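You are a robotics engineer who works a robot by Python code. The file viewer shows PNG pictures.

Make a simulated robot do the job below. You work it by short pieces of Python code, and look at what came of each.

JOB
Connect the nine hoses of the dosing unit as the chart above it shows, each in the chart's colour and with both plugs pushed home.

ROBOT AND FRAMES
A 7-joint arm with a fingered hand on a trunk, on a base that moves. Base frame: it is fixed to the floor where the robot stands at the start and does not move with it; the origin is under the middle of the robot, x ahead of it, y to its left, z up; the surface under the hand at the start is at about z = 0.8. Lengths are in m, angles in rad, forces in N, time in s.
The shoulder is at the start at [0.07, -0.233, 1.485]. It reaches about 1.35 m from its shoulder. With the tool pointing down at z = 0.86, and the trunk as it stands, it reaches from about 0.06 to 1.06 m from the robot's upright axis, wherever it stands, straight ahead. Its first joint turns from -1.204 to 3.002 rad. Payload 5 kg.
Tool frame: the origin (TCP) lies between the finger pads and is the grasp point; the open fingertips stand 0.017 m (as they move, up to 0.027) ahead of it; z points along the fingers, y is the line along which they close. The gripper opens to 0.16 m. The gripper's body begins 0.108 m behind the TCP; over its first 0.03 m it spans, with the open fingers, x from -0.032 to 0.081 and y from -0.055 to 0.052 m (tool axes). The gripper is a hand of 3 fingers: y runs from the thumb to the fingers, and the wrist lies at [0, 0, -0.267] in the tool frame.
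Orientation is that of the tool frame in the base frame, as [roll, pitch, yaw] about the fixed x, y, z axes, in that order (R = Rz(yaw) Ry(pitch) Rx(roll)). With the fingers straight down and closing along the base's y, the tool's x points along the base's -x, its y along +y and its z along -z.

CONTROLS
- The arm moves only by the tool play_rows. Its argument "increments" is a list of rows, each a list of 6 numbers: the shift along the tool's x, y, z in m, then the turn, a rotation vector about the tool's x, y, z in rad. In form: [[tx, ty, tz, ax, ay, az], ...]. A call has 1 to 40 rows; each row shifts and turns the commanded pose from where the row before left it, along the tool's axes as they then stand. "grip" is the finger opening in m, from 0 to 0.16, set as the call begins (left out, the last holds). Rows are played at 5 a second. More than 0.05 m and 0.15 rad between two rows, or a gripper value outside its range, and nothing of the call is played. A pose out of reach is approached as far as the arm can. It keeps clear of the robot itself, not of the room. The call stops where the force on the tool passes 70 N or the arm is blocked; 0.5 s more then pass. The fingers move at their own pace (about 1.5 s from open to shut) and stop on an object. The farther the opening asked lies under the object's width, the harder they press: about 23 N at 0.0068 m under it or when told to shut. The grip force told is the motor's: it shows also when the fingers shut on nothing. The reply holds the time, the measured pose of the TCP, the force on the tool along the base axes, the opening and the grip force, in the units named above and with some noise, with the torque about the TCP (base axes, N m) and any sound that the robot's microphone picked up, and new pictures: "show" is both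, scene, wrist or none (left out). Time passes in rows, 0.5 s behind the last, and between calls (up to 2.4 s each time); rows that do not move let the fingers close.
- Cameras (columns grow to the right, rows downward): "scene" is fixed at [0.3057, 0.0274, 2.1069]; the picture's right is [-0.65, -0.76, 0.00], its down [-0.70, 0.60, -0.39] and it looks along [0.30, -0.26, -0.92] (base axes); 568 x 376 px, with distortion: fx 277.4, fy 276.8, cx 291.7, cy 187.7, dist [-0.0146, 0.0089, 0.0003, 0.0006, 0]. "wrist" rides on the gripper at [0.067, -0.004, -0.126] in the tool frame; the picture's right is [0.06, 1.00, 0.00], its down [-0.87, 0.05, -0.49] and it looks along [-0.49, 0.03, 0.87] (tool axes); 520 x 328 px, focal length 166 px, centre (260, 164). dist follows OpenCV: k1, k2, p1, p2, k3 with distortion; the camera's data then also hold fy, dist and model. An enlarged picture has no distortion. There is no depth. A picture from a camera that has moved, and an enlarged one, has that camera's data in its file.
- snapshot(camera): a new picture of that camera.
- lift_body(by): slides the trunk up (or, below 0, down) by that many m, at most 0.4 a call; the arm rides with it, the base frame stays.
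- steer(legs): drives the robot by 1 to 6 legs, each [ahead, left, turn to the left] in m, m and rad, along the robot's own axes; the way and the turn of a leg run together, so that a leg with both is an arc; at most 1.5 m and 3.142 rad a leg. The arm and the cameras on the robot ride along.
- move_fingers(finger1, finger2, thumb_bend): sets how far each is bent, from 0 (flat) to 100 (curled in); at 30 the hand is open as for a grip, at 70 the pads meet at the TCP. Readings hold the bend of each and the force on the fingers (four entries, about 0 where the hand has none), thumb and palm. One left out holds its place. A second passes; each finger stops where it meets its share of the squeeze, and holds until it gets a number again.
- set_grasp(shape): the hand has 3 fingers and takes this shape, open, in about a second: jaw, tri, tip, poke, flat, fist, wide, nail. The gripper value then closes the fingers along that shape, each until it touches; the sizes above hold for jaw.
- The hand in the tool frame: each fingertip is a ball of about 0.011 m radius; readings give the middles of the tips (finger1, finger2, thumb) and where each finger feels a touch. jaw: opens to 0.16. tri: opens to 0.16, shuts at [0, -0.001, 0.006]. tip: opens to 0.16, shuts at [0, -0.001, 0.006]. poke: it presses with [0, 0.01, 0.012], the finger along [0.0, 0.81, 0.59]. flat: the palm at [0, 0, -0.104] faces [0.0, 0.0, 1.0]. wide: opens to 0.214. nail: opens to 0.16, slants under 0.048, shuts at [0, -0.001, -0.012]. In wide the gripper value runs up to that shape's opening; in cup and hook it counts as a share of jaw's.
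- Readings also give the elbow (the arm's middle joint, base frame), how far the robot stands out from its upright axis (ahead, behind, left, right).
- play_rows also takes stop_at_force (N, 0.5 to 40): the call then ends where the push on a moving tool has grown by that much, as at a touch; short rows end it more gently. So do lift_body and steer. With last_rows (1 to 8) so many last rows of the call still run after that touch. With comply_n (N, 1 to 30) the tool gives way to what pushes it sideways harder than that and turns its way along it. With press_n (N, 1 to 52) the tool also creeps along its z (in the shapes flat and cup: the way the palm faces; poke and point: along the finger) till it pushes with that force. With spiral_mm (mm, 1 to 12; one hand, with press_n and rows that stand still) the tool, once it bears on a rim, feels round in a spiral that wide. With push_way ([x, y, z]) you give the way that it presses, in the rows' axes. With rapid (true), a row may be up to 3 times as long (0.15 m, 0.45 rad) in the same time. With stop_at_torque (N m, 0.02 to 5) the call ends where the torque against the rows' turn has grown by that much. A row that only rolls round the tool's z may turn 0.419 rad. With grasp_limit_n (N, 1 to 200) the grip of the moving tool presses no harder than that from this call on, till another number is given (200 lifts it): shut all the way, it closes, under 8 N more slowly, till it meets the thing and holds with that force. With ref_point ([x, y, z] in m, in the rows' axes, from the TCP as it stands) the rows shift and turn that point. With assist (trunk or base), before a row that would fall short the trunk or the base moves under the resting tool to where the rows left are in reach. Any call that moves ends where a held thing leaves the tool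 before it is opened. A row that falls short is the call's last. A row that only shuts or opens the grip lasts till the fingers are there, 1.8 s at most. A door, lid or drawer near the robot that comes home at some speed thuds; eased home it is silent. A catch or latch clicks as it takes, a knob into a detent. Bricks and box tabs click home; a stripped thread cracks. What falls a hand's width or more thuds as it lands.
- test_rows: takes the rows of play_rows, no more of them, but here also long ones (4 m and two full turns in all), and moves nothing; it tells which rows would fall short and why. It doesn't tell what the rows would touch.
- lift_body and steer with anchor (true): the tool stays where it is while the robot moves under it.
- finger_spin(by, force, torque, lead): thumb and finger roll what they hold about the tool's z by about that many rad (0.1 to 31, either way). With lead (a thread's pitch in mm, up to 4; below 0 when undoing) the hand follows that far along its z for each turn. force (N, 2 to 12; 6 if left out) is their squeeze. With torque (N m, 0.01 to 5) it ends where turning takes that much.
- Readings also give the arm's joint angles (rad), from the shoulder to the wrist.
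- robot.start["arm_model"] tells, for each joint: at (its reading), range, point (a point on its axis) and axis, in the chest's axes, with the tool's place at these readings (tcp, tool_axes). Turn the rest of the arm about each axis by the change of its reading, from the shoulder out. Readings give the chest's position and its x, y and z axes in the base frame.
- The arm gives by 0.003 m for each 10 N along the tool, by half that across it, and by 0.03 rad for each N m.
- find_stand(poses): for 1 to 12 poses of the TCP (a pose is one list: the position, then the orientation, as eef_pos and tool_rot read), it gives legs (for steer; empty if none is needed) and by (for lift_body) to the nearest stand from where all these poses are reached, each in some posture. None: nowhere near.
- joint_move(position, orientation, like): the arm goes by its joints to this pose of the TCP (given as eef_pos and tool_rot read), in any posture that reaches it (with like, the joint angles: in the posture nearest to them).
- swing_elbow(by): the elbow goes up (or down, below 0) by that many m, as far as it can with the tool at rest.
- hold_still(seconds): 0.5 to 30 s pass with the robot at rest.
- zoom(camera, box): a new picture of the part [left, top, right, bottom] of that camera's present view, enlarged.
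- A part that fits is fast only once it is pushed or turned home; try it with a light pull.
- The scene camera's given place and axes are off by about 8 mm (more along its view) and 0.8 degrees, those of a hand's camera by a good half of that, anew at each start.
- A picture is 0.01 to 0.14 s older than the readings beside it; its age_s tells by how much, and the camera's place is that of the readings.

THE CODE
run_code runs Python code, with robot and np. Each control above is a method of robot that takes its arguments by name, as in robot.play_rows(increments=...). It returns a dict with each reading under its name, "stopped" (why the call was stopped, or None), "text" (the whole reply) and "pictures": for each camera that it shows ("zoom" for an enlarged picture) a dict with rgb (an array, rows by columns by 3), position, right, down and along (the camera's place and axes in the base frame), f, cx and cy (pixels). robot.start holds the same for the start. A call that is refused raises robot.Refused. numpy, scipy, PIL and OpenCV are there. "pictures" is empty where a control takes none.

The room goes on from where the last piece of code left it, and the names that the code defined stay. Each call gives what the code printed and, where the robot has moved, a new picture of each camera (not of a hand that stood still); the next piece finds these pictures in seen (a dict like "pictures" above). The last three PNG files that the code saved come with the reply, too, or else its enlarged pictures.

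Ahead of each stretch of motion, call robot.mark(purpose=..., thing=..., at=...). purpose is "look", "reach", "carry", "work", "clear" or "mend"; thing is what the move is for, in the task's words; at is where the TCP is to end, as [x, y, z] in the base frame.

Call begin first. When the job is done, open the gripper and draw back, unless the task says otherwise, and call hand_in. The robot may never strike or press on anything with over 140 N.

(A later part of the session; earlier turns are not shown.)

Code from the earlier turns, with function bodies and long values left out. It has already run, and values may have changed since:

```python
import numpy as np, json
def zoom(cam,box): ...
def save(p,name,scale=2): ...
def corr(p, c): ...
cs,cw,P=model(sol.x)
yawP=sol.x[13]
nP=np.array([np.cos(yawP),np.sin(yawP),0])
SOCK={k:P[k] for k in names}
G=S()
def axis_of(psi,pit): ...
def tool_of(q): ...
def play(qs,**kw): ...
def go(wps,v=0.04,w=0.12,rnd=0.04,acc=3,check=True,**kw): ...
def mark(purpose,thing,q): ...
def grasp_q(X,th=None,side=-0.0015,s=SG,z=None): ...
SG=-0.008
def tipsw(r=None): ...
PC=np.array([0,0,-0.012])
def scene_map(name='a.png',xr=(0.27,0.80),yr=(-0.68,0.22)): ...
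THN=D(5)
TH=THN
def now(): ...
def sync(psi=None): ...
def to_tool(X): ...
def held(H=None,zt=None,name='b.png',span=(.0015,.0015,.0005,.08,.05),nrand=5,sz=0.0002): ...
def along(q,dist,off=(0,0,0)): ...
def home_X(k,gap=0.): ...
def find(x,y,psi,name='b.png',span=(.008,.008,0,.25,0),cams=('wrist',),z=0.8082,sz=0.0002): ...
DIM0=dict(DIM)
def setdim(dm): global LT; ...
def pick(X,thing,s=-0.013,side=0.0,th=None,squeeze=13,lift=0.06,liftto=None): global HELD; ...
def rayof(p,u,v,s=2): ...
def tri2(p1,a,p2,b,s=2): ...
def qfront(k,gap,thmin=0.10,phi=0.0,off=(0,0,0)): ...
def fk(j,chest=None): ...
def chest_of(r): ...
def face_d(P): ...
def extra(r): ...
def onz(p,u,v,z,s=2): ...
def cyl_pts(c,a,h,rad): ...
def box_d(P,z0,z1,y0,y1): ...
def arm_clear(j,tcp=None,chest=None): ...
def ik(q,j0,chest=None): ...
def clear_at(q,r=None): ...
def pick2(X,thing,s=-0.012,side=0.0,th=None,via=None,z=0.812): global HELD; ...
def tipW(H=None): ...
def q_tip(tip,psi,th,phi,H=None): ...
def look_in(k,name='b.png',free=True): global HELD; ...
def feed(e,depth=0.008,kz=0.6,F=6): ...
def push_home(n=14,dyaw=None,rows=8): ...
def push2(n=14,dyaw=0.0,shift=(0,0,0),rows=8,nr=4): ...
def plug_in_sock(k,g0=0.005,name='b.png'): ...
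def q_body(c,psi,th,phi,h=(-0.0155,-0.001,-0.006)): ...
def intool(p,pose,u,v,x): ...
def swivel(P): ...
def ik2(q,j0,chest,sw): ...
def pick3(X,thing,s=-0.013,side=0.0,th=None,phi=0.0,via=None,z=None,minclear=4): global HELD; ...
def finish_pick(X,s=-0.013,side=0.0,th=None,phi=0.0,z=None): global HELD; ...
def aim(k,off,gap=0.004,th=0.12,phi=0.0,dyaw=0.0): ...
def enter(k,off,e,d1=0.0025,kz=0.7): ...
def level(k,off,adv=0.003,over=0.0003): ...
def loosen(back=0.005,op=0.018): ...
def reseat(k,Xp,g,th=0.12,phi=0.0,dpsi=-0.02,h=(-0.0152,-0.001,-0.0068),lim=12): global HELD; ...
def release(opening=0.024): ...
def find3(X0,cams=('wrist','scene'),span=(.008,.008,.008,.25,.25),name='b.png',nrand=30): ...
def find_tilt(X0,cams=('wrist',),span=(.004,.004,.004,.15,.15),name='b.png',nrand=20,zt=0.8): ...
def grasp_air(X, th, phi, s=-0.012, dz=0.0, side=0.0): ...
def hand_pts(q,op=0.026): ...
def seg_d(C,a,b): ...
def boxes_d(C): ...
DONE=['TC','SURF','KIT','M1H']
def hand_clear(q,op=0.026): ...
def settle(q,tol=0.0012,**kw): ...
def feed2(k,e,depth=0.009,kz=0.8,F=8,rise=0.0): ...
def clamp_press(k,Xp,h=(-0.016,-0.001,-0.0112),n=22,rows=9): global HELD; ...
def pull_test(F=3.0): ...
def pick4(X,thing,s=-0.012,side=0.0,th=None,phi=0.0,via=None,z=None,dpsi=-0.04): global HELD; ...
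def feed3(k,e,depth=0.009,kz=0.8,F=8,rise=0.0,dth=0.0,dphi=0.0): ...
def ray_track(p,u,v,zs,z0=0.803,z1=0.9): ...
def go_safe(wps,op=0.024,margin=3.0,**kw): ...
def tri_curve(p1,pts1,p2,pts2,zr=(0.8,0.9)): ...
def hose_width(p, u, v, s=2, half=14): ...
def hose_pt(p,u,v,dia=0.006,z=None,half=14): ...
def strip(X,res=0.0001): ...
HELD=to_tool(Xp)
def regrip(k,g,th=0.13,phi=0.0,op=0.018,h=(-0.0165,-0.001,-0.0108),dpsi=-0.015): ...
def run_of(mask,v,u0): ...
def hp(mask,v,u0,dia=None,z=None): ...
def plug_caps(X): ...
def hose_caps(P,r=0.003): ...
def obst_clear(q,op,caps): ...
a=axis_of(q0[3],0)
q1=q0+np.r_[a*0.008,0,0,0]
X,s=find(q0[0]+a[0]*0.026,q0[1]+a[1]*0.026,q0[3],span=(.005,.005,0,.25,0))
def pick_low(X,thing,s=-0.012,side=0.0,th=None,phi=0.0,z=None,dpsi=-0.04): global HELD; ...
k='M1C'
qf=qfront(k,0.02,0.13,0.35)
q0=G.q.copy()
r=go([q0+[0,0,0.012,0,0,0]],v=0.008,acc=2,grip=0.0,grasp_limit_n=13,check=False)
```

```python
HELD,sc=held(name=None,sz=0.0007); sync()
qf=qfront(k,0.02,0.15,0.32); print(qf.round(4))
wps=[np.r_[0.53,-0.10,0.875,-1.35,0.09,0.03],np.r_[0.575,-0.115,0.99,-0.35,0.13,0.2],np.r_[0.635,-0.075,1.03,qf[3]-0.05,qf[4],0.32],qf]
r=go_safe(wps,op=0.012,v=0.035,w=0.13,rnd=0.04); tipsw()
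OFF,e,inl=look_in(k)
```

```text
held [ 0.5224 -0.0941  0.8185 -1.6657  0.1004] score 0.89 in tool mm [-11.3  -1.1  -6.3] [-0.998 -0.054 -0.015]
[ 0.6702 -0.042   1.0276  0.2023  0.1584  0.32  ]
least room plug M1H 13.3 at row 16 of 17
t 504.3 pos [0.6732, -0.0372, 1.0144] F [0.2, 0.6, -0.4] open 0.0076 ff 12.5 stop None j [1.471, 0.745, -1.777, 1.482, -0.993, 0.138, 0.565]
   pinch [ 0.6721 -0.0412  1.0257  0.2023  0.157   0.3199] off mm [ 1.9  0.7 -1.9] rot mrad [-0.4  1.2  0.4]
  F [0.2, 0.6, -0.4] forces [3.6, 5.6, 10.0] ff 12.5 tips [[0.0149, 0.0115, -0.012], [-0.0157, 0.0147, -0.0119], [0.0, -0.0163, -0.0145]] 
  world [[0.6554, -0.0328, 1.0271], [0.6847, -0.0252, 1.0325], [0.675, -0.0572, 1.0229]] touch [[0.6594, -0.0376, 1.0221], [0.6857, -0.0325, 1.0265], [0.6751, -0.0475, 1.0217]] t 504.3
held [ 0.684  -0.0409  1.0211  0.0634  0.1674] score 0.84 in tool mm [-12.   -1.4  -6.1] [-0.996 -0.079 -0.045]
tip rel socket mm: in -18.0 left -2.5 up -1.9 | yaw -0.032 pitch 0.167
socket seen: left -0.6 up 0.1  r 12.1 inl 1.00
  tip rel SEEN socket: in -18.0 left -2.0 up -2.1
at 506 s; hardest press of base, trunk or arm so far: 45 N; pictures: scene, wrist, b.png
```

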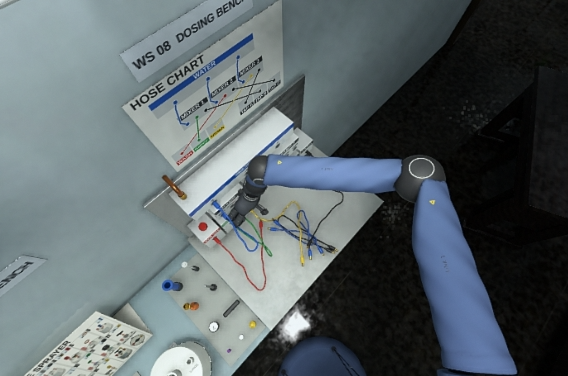

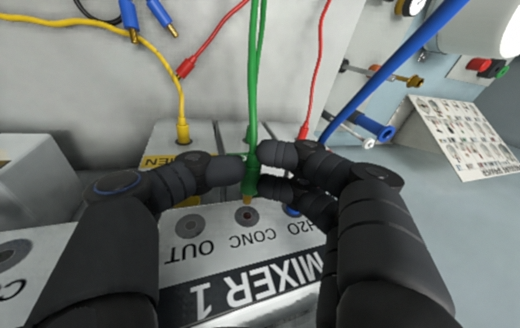

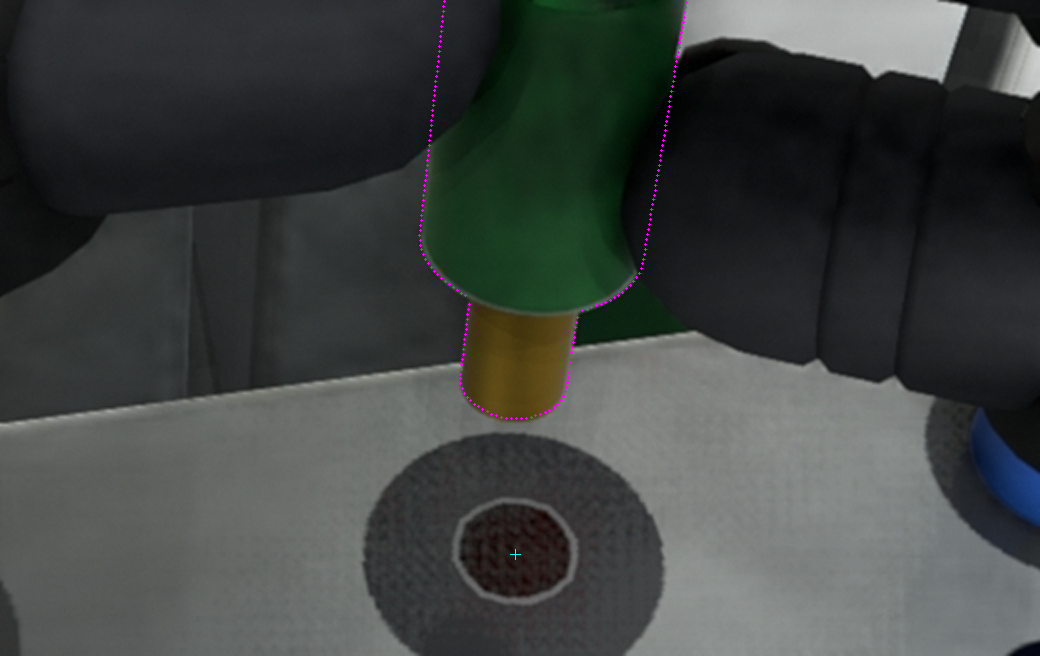

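```python
mark('work','green hose',qfront(k,-0.013,0.125,0.32))
OFF,e,inl=aim(k,OFF,0.005,0.125,0.32)
```

```text
aim [ 0.6844 -0.0414  1.0285  0.2246  0.125   0.32  ] plug pitch 0.136 {'j5': np.float64(92.3), 'fore': np.float64(109.7), 'l56': np.float64(47.3), 'j6': np.float64(12.6), 'l7': np.float64(-3.9)}
t 507.3 pos [0.684, -0.0373, 1.0174] F [-0.7, 0.2, -0.8] open 0.0075 ff 13.1 stop None j [1.485, 0.707, -1.784, 1.414, -1.031, 0.192, 0.524]
   pinch [ 0.6834 -0.0413  1.0287  0.2239  0.1234  0.3223] off mm [-1.   0.1  0.2] rot mrad [ 1.9  2.  -0.2]
held [ 0.6971 -0.039   1.0241  0.0709  0.1897] score 0.85 in tool mm [-11.9  -1.4  -5.6] [-0.991 -0.082 -0.104]
tip rel socket mm: in -4.9 left -1.7 up 1.6 | yaw -0.024 pitch 0.190
socket seen: left -0.2 up 0.3  r 12.0 inl 0.94
  tip rel SEEN socket: in -4.9 left -1.5 up 1.4
at 508 s; hardest press of base, trunk or arm so far: 45 N; pictures: scene, wrist, b.png
```

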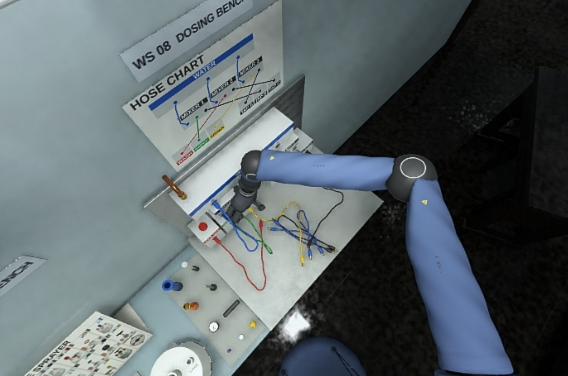

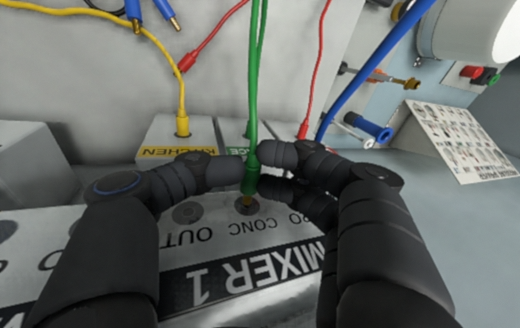

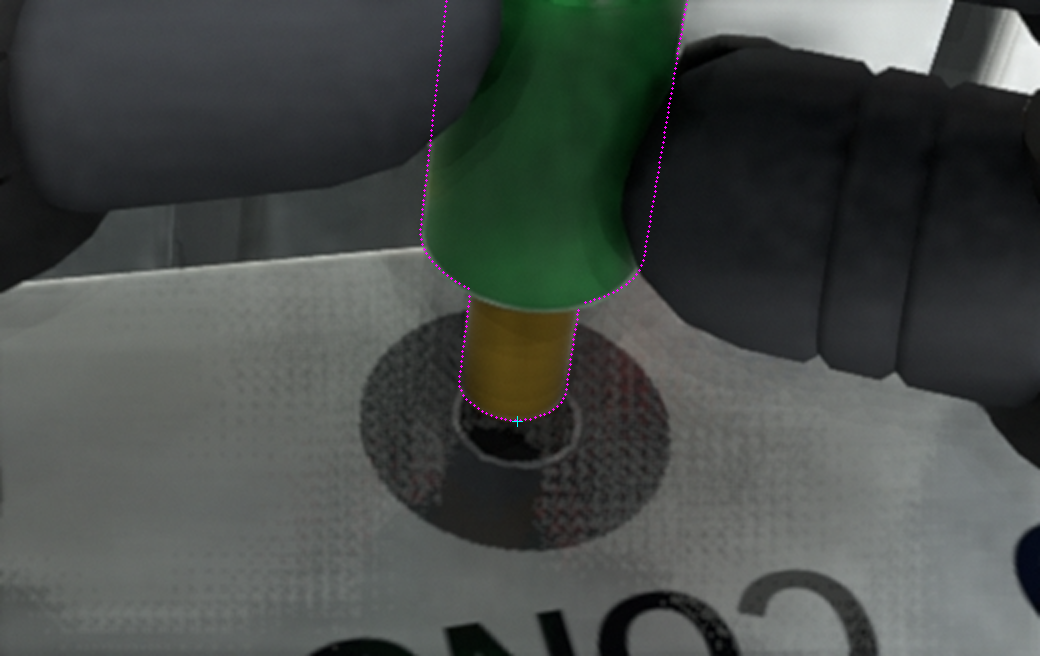

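```python
d=feed3(k,e,depth=0.008,kz=0.5,F=8,rise=0.003)
Xp,g=plug_in_sock(k,max(0.013-d,0.002))
```

```text
t 509.4 pos [0.6986, -0.035, 1.0192] F [-7.4, -2.3, -1.7] open 0.0065 ff 12.8 stop None j [1.496, 0.681, -1.801, 1.372, -1.026, 0.215, 0.518]
   pinch [ 0.698  -0.039   1.0305  0.2213  0.1232  0.3183] off mm [-2.6  0.1 -0.9] rot mrad [-2.4  0.5 -1.5]
  F [-7.4, -2.3, -1.7] forces [3.4, 4.5, 10.9] ff 12.8 tips [[0.0149, 0.0115, -0.012], [-0.0152, 0.0128, -0.0123], [0.0, -0.0163, -0.0145]] 
  world [[0.681, -0.031, 1.0324], [0.7101, -0.0245, 1.0366], [0.7012, -0.0549, 1.0278]] touch [[0.6842, -0.0364, 1.0278], [0.7108, -0.0303, 1.0311], [0.701, -0.0454, 1.025]] t 509.4
fed: tip in 7.5 left -1.6 up 3.0
M1C gap 4.9 mm yaw -0.009 pitch 0.120 score 0.90 in tool [-11.9  -1.7  -4.4] [-0.996 -0.088 -0.034]
at 510 s; hardest press of base, trunk or arm so far: 45 N; pictures: scene, wrist, b.png
```

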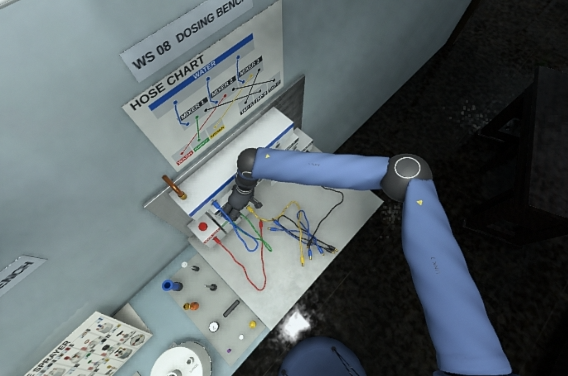

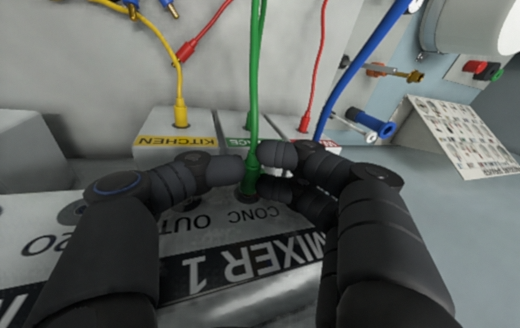

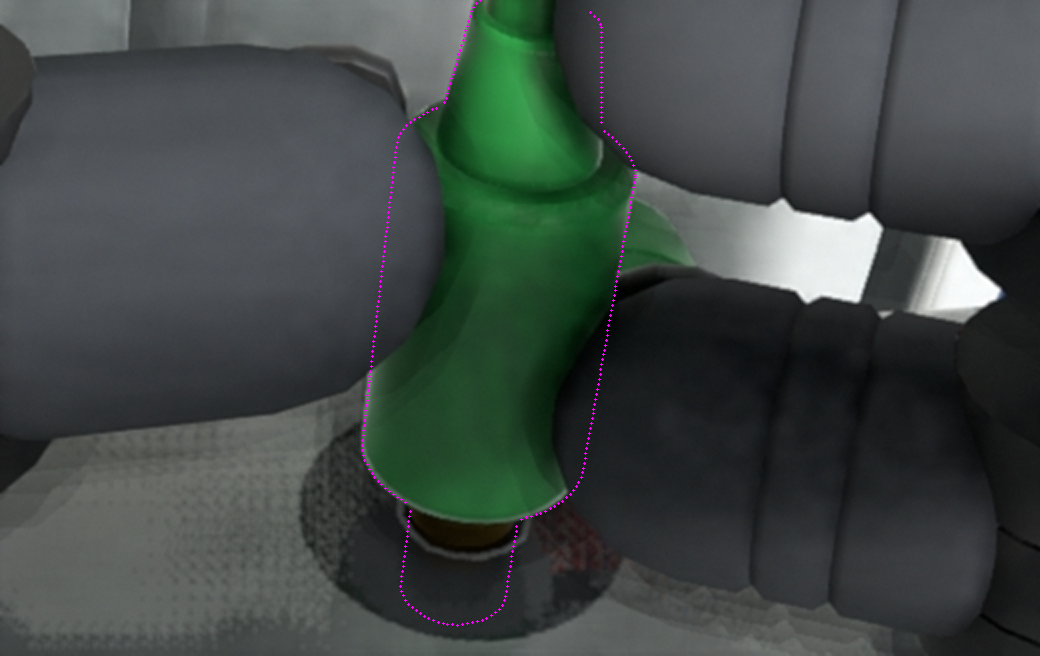

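```python
Xp,g=regrip(k,g,th=0.14,phi=0.32)
```

```text
regrip [ 0.6929 -0.0368  1.0266  0.0802  0.14    0.32  ] room at home {'j6': 19.3, 'l7': 10.1, 'unit': 2.6, 'plug M1H': 5.7}
t 511.3 pos [0.695, -0.0301, 1.0155] F [0.3, -2.0, 0.7] open 0.019 ff 0.0 stop None j [1.468, 0.71, -1.761, 1.436, -1.0, 0.122, 0.675]
   pinch [ 0.6937 -0.034   1.0268  0.079   0.137   0.3208] off mm [3.3 3.1 0.2] rot mrad [ 0.5  2.9 -0.3]
M1C gap 5.5 mm yaw -0.050 pitch 0.114 score 0.90 in tool [-15.8  -3.5  -7.9] [-1.     0.005  0.017]
at 511 s; hardest press of base, trunk or arm so far: 45 N; pictures: scene, wrist, b.png
```

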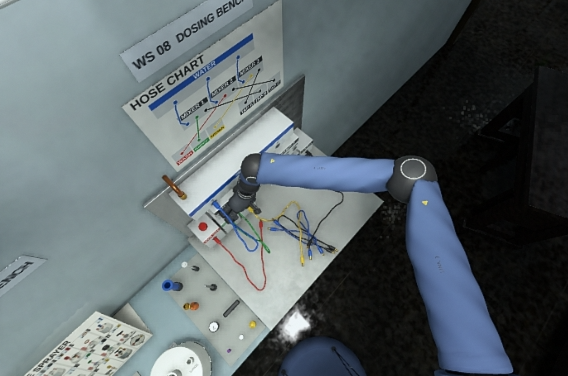

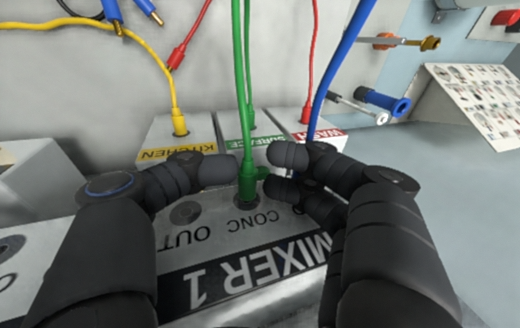

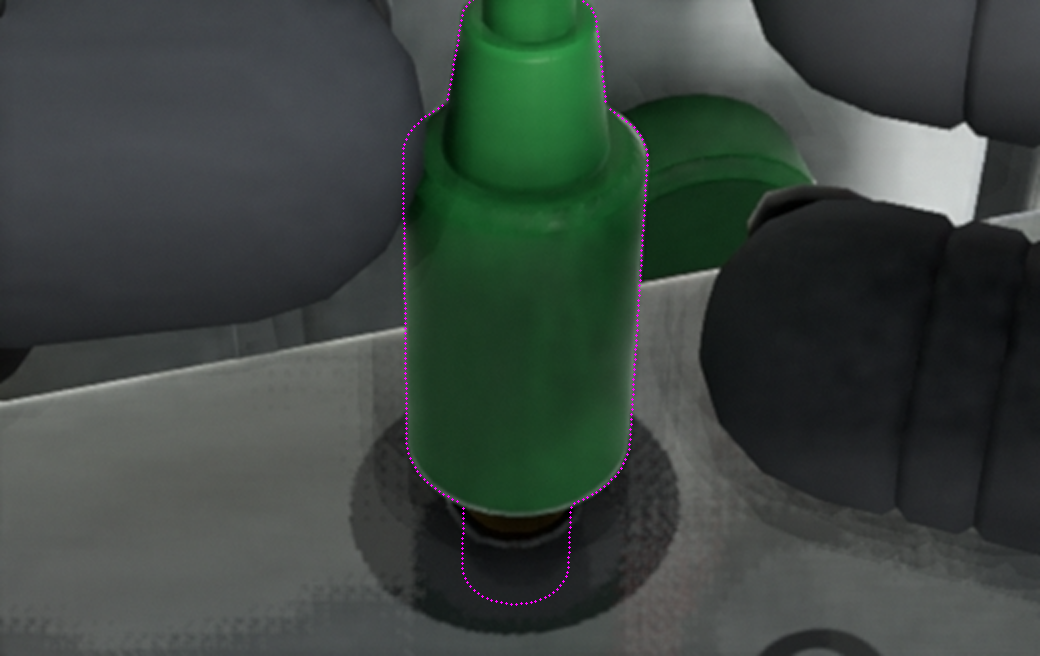

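```python
snap,g=clamp_press(k,Xp); print(snap,g)
```

```text
adjust [ 0.  -2.2  2.2]
  F [-1.1, -1.0, -0.2] forces [2.1, 9.1, 15.9] ff 19.5 tips [[0.0152, 0.0081, -0.0123], [-0.0139, 0.015, -0.0115], [0.0004, -0.0177, -0.0137]] 
  world [[0.6772, -0.0287, 1.0245], [0.7056, -0.0209, 1.0297], [0.6936, -0.0531, 1.0196]] touch [[0.6842, -0.0342, 1.0261], [0.7065, -0.0285, 1.0283], [0.6961, -0.0446, 1.023]] t 513.2
press went in 5.4 left -1.5 up -0.1 | stop: None [-13.87, -1.73, 1.23] [-0.02, -0.28, -0.16] [ 0.698 -0.036  1.025  0.08   0.138  0.321]
   >> ['heard: snap']
  F [-21.3, -2.0, 2.5] forces [6.1, 11.5, 22.5] ff 20.0 tips [[0.0152, 0.0081, -0.0123], [-0.0139, 0.015, -0.0115], [0.0002, -0.0169, -0.0136]] 
  world [[0.6848, -0.0289, 1.0255], [0.7133, -0.0211, 1.0308], [0.7014, -0.0525, 1.0208]] touch [[0.6916, -0.0342, 1.027], [0.7152, -0.0286, 1.0289], [0.7033, -0.0456, 1.0244]] t 515.1
M1C gap 1.1 mm yaw -0.002 pitch 0.056 score 0.91 in tool [-14.9  -1.  -12. ] [-0.996  0.031  0.089]
True 0.0011358621339984322
at 515 s; hardest press of base, trunk or arm so far: 45 N; pictures: scene, wrist, b.png
```

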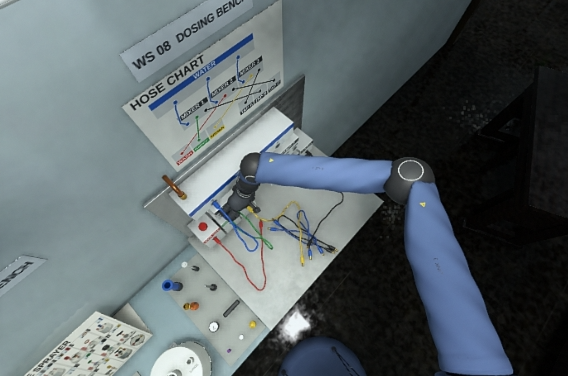

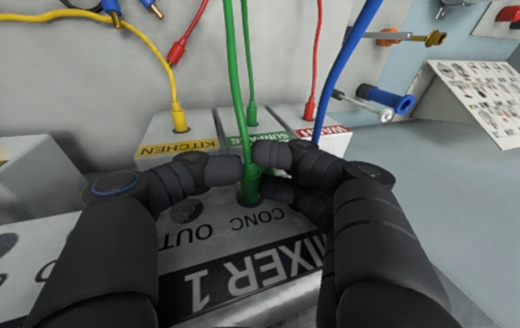

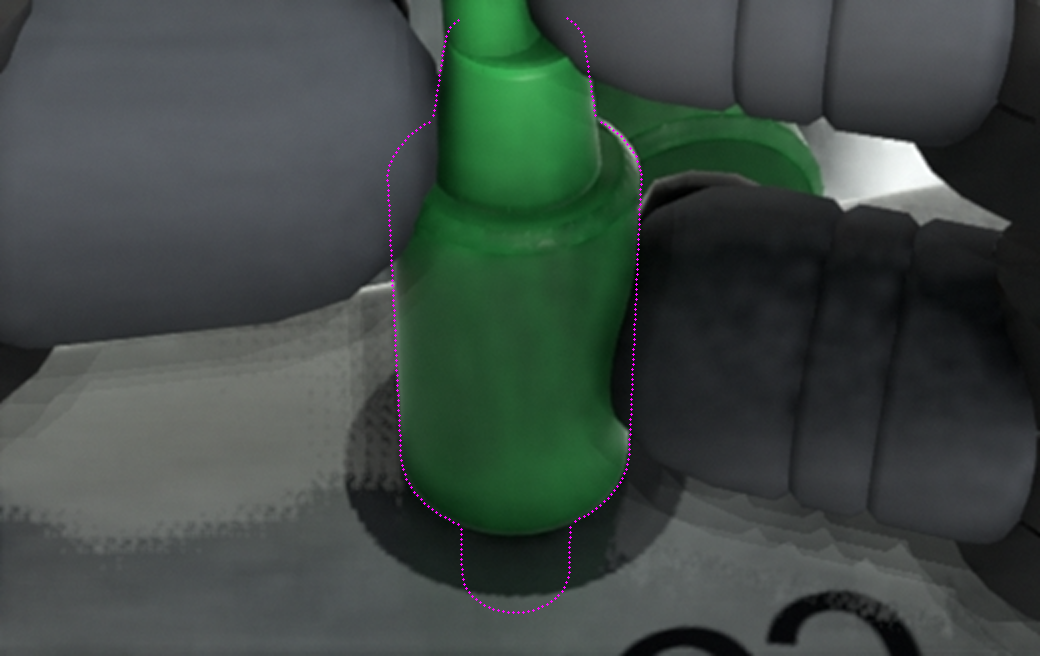

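```python
pull_test(); DONE.append(k)
sync(); q0=G.q.copy()
mark('clear','green hose',along(q0,-0.04,(0,-0.03,0.04)))
release(0.020)
Xp,g=plug_in_sock(k,0.001)
```

```text
pull: hand moved 0.8 mm, pull 1.0 N [ 1.23 -2.12 -0.01]
M1C gap 0.1 mm yaw -0.044 pitch 0.096 score 0.93 in tool [-17.4  -1.6 -11.6] [-0.999  0.003  0.036]
at 518 s; hardest press of base, trunk or arm so far: 45 N; pictures: scene, wrist, b.png
```

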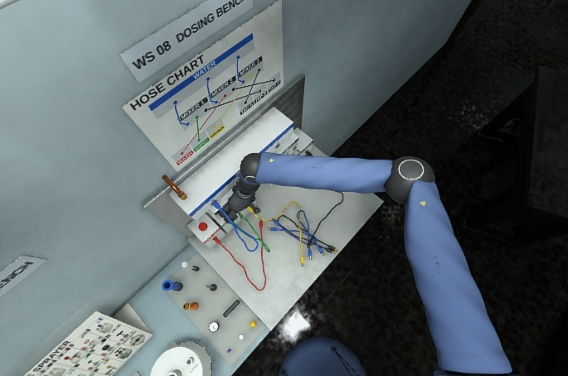

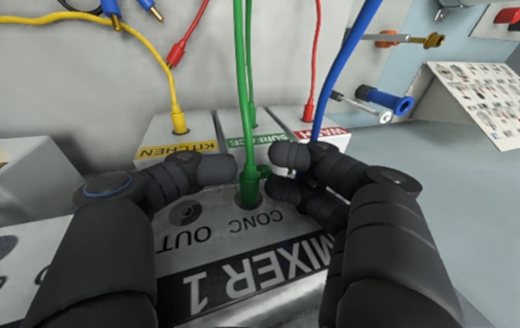

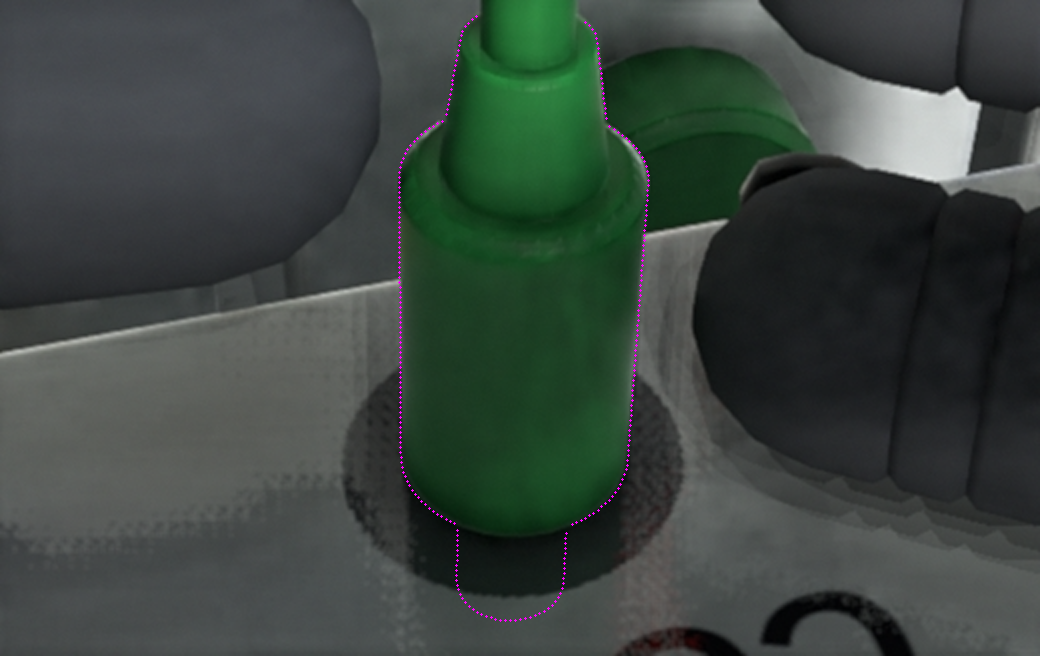

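```python
setdim(DIM0)
tv=scene_map('a.png')
pz=zoom('scene',[262,195,348,265]); save(pz,'c.png',2); pzc=corr(pz,cs)
```

```text
at 518 s; hardest press of base, trunk or arm so far: 45 N; pictures: a.png, c.png
```

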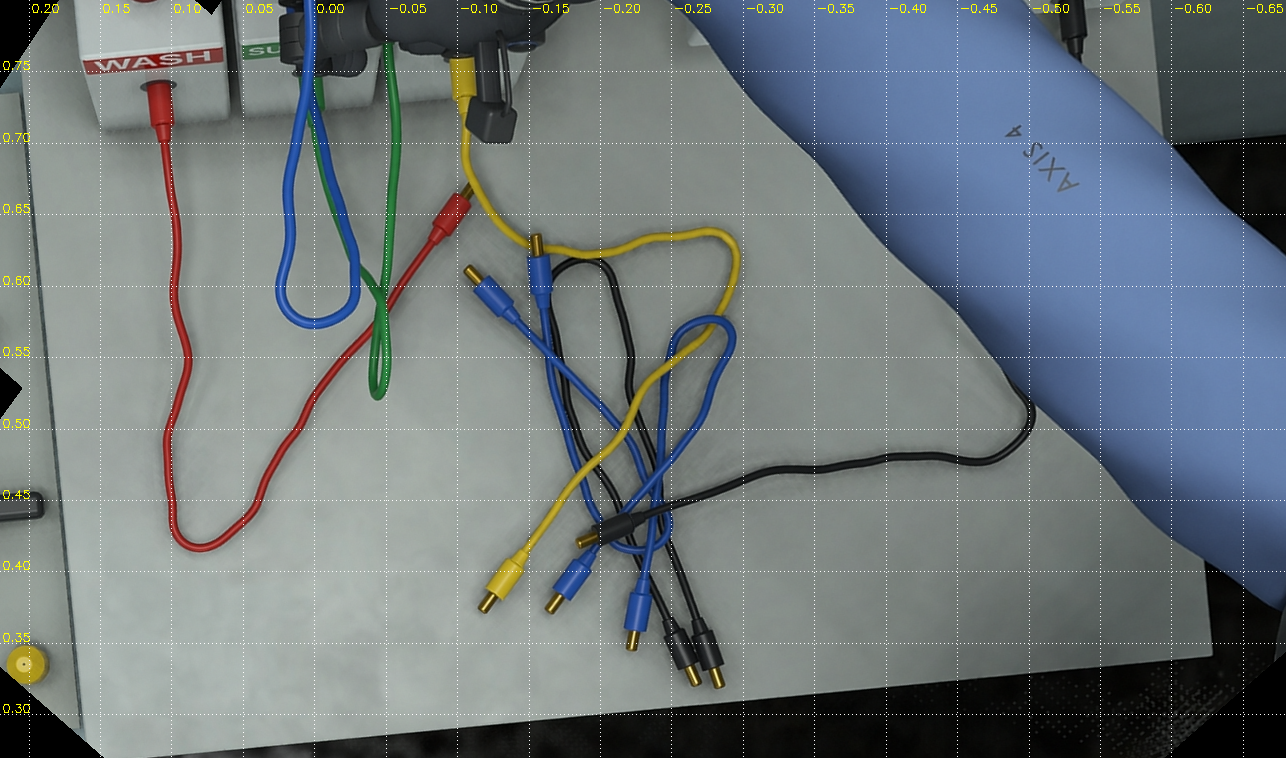

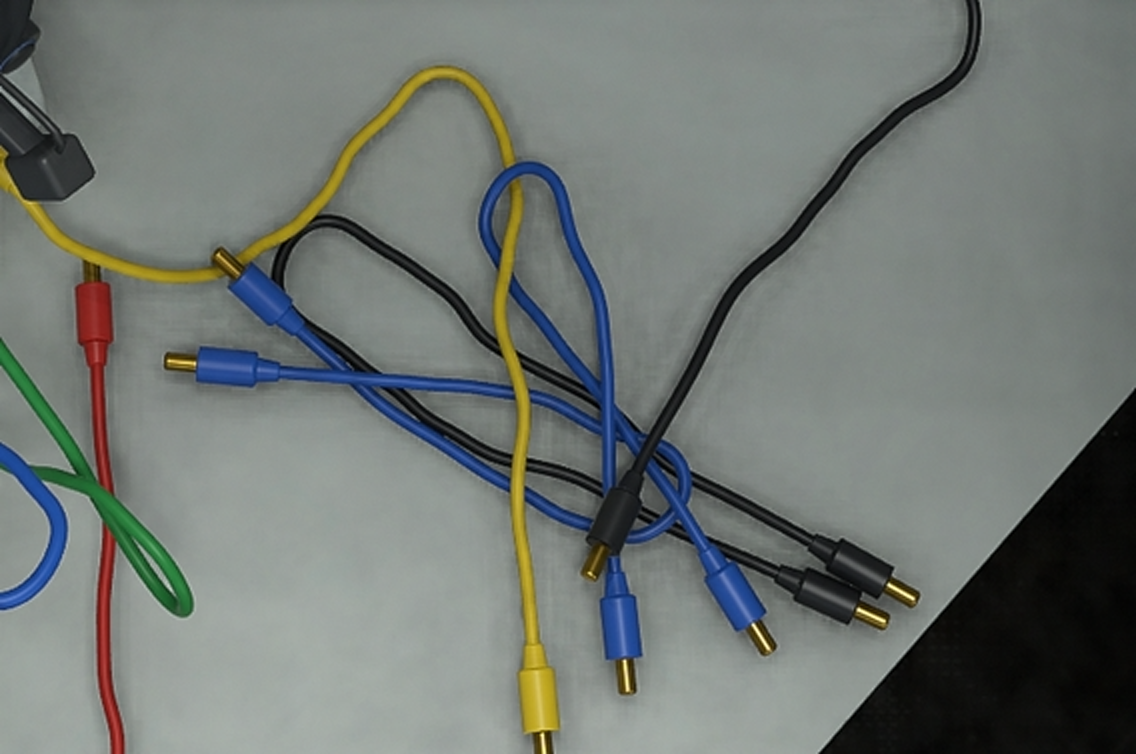

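```python
def nb_clear(q,op,ks):
    C,rr=hand_pts(q,op)
    return [round(1000*float((np.minimum(seg_d(C,SOCK[k],SOCK[k]-nP*0.022)-0.008,seg_d(C,SOCK[k],SOCK[k]-nP*0.035)-0.005)-rr).min()),1) for k in ks]
for k,ks in(('M1O',['M1C','M2H']),('M2H',['M1O','M2C'])):
  for lab,h,g,op in(('low',(-0.012,-0.001,-0.006),0.005,0.010),('eq open',(-0.0165,-0.001,-0.0108),0.005,0.018),('eq shut',(-0.016,-0.001,-0.0112),0.0,0.008),('mid shut',(-0.016,-0.001,-0.008),0.0,0.008)):
    for th in(0.14,0.4,0.7):
      out=[]
      for ph in(-0.15,-0.1,-0.05,0,0.05,0.1,0.15):
        q=q_body(home_X(k,g)[:3],yawP,th,ph,h); out.append((min(nb_clear(q,op,ks)),ph,nb_clear(q,op,ks)))
      print(k,lab,th,max(out))
K1ref=pz
```

```text
M1O low 0.14 (1.5, 0.1, [1.5, 3.0])
M1O low 0.4 (0.5, 0.1, [0.5, 0.8])
M1O low 0.7 (-1.9, 0.1, [-1.9, -0.7])
M1O eq open 0.14 (-4.7, 0.15, [-2.6, -4.7])
M1O eq open 0.4 (-5.2, 0.15, [-3.6, -5.2])
M1O eq open 0.7 (-5.2, 0.15, [-5.2, -4.5])
M1O eq shut 0.14 (-1.5, 0.15, [-1.1, -1.5])
M1O eq shut 0.4 (-3.9, 0.1, [-3.9, -2.4])
M1O eq shut 0.7 (-5.2, 0.15, [-4.5, -5.2])
M1O mid shut 0.14 (-0.1, 0.15, [1.7, -0.1])
M1O mid shut 0.4 (-1.9, 0.1, [-1.9, -0.2])
M1O mid shut 0.7 (-3.3, 0.1, [-3.3, -3.2])
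M2H low 0.14 (0.9, -0.05, [1.6, 0.9])
M2H low 0.4 (-0.3, -0.1, [-0.3, 0.2])
M2H low 0.7 (-2.5, -0.15, [-2.5, -2.2])
M2H eq open 0.14 (-5.2, -0.05, [-4.6, -5.2])
M2H eq open 0.4 (-7.0, -0.1, [-6.5, -7.0])
M2H eq open 0.7 (-9.1, 0.15, [0.7, -9.1])
M2H eq shut 0.14 (-2.8, -0.1, [-2.8, -1.7])
M2H eq shut 0.4 (-3.7, -0.1, [-3.6, -3.7])
M2H eq shut 0.7 (-6.3, -0.15, [-6.3, -5.6])
M2H mid shut 0.14 (-0.7, -0.1, [-0.7, 0.7])
M2H mid shut 0.4 (-1.8, -0.1, [-1.8, -1.7])
M2H mid shut 0.7 (-4.9, -0.15, [-4.9, -4.2])
at 518 s; hardest press of base, trunk or arm so far: 45 N; pictures: none, as the robot has not moved
```

```python
XR,s=find3([0.648,-0.095,0.808,-0.65,0],cams=('scene',),span=(.004,.004,0.0005,.15,.02),nrand=10)
XK,s=find3([0.43,-0.21,0.816,1.9,0],cams=('scene',),span=(.004,.004,0.004,.15,.1),nrand=10,name='c.png')
print(robot.start['text'] if 'text' in robot.start else '')
```

```text
plug [ 0.6486 -0.0953  0.8111 -0.6058 -0.2215] score 0.90 tip [ 0.6701 -0.1102  0.8052]
plug [ 0.4291 -0.2073  0.814   1.972  -0.0294] score 0.92 tip [ 0.4187 -0.1826  0.8132]
time: 0.0
eef_pos: [0.5481, -0.2126, 1.3389]
tool_rot: [3.14, -0.001, -3.141]
wrist_force: [-0.6, 0.4, 0.2]
moment: [0.0, 0.0, -0.01]
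opening: 0.1599
finger_force: 0.1
shape: jaw
bend: [30.0, 30.0, 30.0]
finger forces: [0.1, 0.0, 0.0, 0.0, 0.1, 0.1]
fingertips: [[0.0151, 0.0901, 0.0076], [-0.0151, 0.0905, 0.0071], [0.0001, -0.0922, 0.0056]]
joint angles: [-0.524, 2.501, 0.768, 2.334, -0.986, 0.522, 1.515]
elbow: [0.3272, -0.5435, 1.8766]
trunk travel left (down, up): [-0.875, 0.065]
robot x, y, heading: [0.0012, 0.0017, 0.004]
stands out: [0.602, 0.28, 0.28, 0.653]
chest position: [0.005, -0.0066, 1.484]
chest axes: [[1.0, 0.0, -0.0032], [0.0, 1.0, 0.0039], [0.0032, -0.0039, 1.0]]
at 518 s; hardest press of base, trunk or arm so far: 45 N; pictures: b.png, c.png
```

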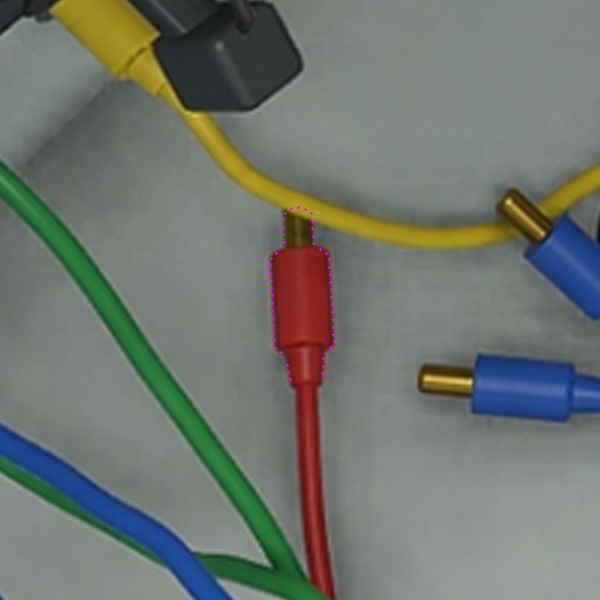

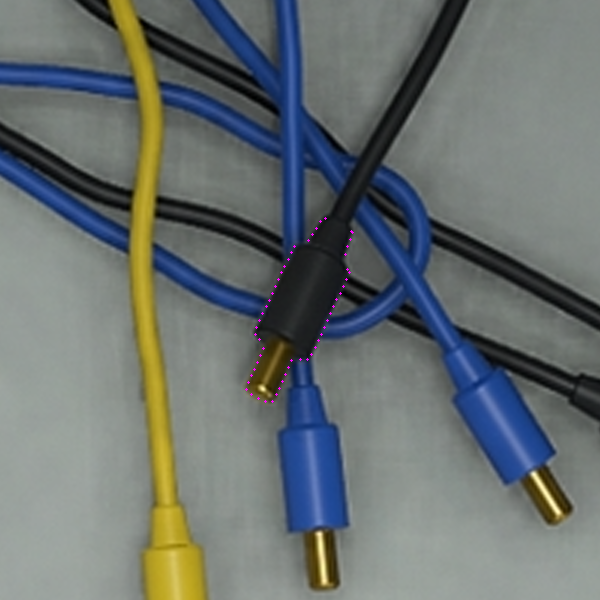

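```python
import types,linecache
fs=[(n,f) for n,f in globals().items() if isinstance(f,types.FunctionType)]
print([(n,f.__code__.co_filename) for n,f in fs if n.startswith(('pick','feed','grasp','press','push'))])
ks=[k for k in linecache.cache if k.startswith('<')]
print(len(ks),ks[:5],ks[-3:])
print(TH,SG)
```

```text
[('grasp_q', 'code39'), ('press', 'code71'), ('pick', 'code78'), ('pick2', 'code102'), ('feed', 'code105'), ('push_home', 'code106'), ('push2', 'code108'), ('pick3', 'code117'), ('grasp_air', 'code135'), ('feed2', 'code141'), ('pick4', 'code145'), ('feed3', 'code149'), ('pick_low', 'code197')]
0 [] []
0.08726646259971647 -0.008
at 518 s; hardest press of base, trunk or arm so far: 45 N; pictures: none, as the robot has not moved
```

```python
SHAPE=['nail']
_hp_nail=hand_pts
def hand_pts(q,op=0.026):
    if SHAPE[0]=='nail': return _hp_nail(q,op)
    p,R=tool_of(q); k=(op-0.012)*0.5; P=[]
    for sx,sg in((0,-1),(0.015,1),(-0.015,1)):
        ch=np.array([[0.018+k,0.006],[0.035+k*0.85,-0.015],[0.056+k*0.5,-0.052],[0.04,-0.11]]) if sg>0 else np.array([[0.018+k,0.005],[0.027+k*0.9,-0.021],[0.052+k*0.5,-0.055],[0.04,-0.11]])
        for a,b,rr in zip(ch[:-1],ch[1:],(0.0115,0.0125,0.0135)):
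            for t in np.linspace(0,1,6): c=a+(b-a)*t; P.append([sx,sg*c[0],c[1],rr])
    for z in(-0.115,-0.135,-0.155):
        for y in(-0.02,0,0.02): P.append([0,y,z,0.035])
    for z in(-0.18,-0.2,-0.22,-0.25): P.append([0,0,z,0.04])
    P.append([0.067,-0.004,-0.13,0.018]); P.append([0.045,-0.004,-0.15,0.012])
    P=np.array(P); return p+P[:,:3]@R.T,P[:,3]
def shape(s):
    r=robot.set_grasp(shape=s); G.last=r; SHAPE[0]=s; PC[2]=-0.012 if s=='nail' else 0.006; sync(); extra(r); print(r['fingertips'],r['opening'],r['time'])
sync(); q0=G.q.copy(); up=-G.R[:,2]
q1=q0+np.r_[up*0.028-nP*0.006,0,0,0]; q2=np.r_[0.66,-0.10,1.06,0.0,0.12,0.25]; q3=np.r_[0.60,-0.20,1.00,-0.35,0.09,0.05]
mark('clear','green hose',q3)
r=go_safe([q1,q2,q3],op=0.02,margin=1.0,v=0.03,w=0.12,rnd=0.025,grasp_limit_n=200)
mark('reach','red hose',[0.64,-0.089,0.812,-0.62,THN,0.1])
shape('jaw')
```

```text
least room plug M1C 4.3 at row 0 of 10
t 520.1 pos [0.6046, -0.1999, 0.9878] F [0.3, 0.0, -0.5] open 0.0209 ff 0.0 stop None j [1.473, 0.887, -1.81, 1.607, -1.168, -0.134, 1.052]
   pinch [ 0.6034 -0.2001  0.9997 -0.347   0.0901  0.0514] off mm [ 3.4 -0.1 -0.3] rot mrad [ 1.3 -0.6  3. ]
[[0.0153, 0.0856, 0.0079], [-0.0151, 0.0842, 0.0086], [-0.0003, -0.0878, 0.0061]] 0.1502 521.0
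at 521 s; hardest press of base, trunk or arm so far: 45 N; pictures: scene, wrist
```

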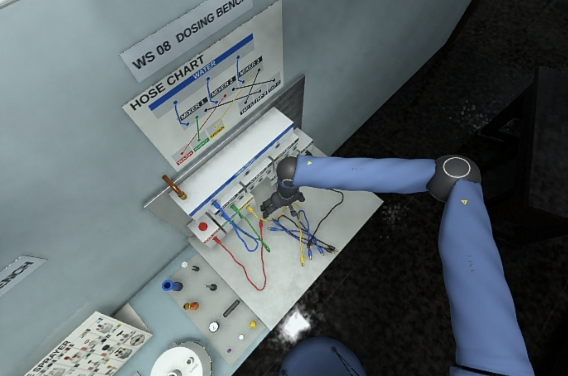

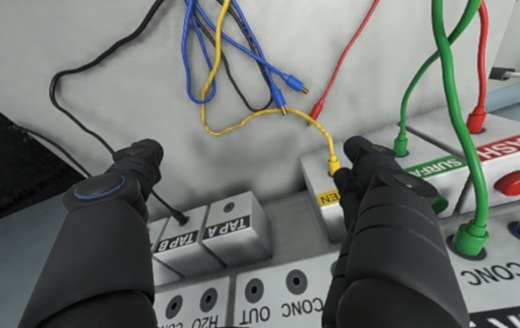

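```python
hq=np.r_[0.632,-0.087,0.842,-0.60,THN,0.12]
r=go_safe([np.r_[0.59,-0.165,0.89,-0.5,THN,0.1],np.r_[0.61,-0.11,0.85,-0.58,THN,0.12],hq],op=0.024,v=0.025,w=0.1,rnd=0.03,grip=0.024); tipsw(); sync()
XR,s=find(0.6486,-0.0953,-0.606,span=(.004,.004,0,.15,0))
print(to_tool(XR))
```

```text
least room plug KIT 32.9 at row 9 of 11
t 523.8 pos [0.6321, -0.0888, 0.8457] F [0.4, -0.5, -0.9] open 0.0259 ff 6.9 stop None j [1.278, 0.689, -1.792, 1.44, -0.997, -0.234, 1.306]
   pinch [ 0.6329 -0.0885  0.8398 -0.597   0.0906  0.1171] off mm [ 0.9 -1.5 -2.2] rot mrad [-4.3 -1.1  2.6]
  F [0.4, -0.5, -0.9] forces [0.0, 0.0, 0.1] ff 6.9 tips [[0.0148, 0.0201, 0.0058], [-0.0147, 0.0195, 0.0051], [0.0003, -0.0227, 0.003]] 
  world [[0.632, -0.0636, 0.841], [0.6557, -0.0809, 0.8443], [0.6196, -0.1071, 0.8401]] touch [] t 523.8
plug [ 0.6483 -0.0951  0.8082 -0.6219  0.0191] score 0.94
(array([-0.0152, -0.0001,  0.0384]), array([-0.9974, -0.023 ,  0.0681]))
at 524 s; hardest press of base, trunk or arm so far: 45 N; pictures: scene, wrist, b.png
```

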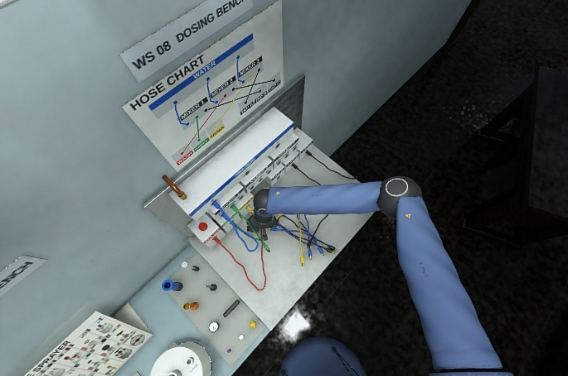

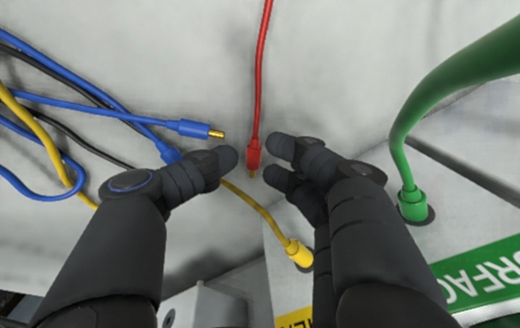

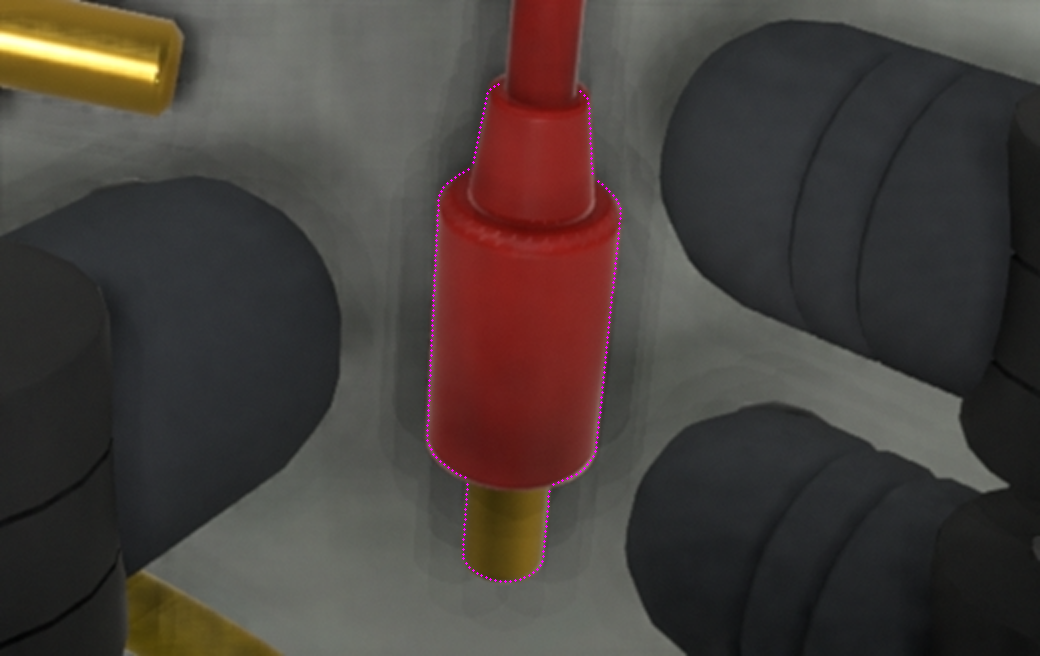

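```python
def pick_jaw(X,thing,s=-0.012,side=0.001,th=None,phi=0.07,z=None,dpsi=-0.04,lim=5):
    global HELD
    z=(0.8115+X[2]-0.8082) if z is None else z
    gq=grasp_q(X,th=THN if th is None else th,side=side,s=s,z=z); gq[5]=phi; gq[3]+=dpsi; sync(); gq[3]+=2*np.pi*np.round((G.q[3]-gq[3])/(2*np.pi))
    mark('reach',thing,gq)
    if G.q[2]>gq[2]+0.018:
        r=go([gq+[0,0,0.013,0,0,0]],v=0.014,w=0.1,acc=2,check=False); extra(r); sync()
    r=go([gq+[0,0,0.006,0,0,0],gq+[0,0,-0.005,0,0,0]],v=0.005,w=0.06,acc=1,rnd=0.002,stop_at_force=3.0,check=False); extra(r)
    h=to_tool(X)[0]; print('before closing',(h*1000).round(1)); dx=float(h[0]-s) if abs(h[0]-s)>0.0012 else 0.0
    r=robot.play_rows(increments=[[dx,0,0,0,0,0]],grip=0.0,grasp_limit_n=lim,press_n=2.5); G.last=r; tipsw(); extra(r)
    HELD=to_tool(X); H,sc=held(HELD,span=(.003,.003,.001,.25,.05),nrand=10,sz=0.001); HELD=H; sync()
    return H,sc
pick_jaw(XR,'red hose',th=0.03)
```

```text
t 524.7 pos [0.641, -0.0886, 0.8318] F [0.0, -0.7, 0.0] open 0.0236 ff 0.0 stop None j [1.279, 0.637, -1.803, 1.339, -1.04, -0.154, 1.346]
   pinch [ 0.6414 -0.0883  0.8258 -0.6634  0.0291  0.0766] off mm [ 2.3 -1.1  1.3] rot mrad [ 5.7 -3.3 -1.4]
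t 526.1 pos [0.6385, -0.0899, 0.821] F [0.0, 0.1, 1.2] open 0.0237 ff 0.1 stop stopped in row 5: the force on the tool changed by as much as was asked; the commanded pose now lies on the row's line, as far along as the tool got j [1.267, 0.627, -1.803, 1.318, -1.038, -0.155, 1.335]
   pinch [ 0.6389 -0.0897  0.815  -0.6637  0.0291  0.0666] off mm [0. 0. 0.] rot mrad [0. 0. 0.]
before closing [-12.7  -1.3  13.2]
  F [-0.1, 0.8, 1.4] forces [1.6, 2.0, 4.3] ff 4.7 tips [[0.0145, 0.0113, 0.006], [-0.0138, 0.0158, 0.0066], [0.0002, -0.0154, 0.0049]] 
  world [[0.6339, -0.0714, 0.8149], [0.659, -0.0852, 0.8154], [0.6287, -0.1012, 0.8146]] touch [[0.6322, -0.0795, 0.8088], [0.6551, -0.0933, 0.8124], [0.6341, -0.0944, 0.8106]] t 527.8
held [ 0.6495 -0.0958  0.8099 -0.6748  0.0637] score 0.93 in tool mm [-13.4  -0.5  12.8] [-0.999 -0.008 -0.038]
at 528 s; hardest press of base, trunk or arm so far: 45 N; pictures: scene, wrist, b.png
```

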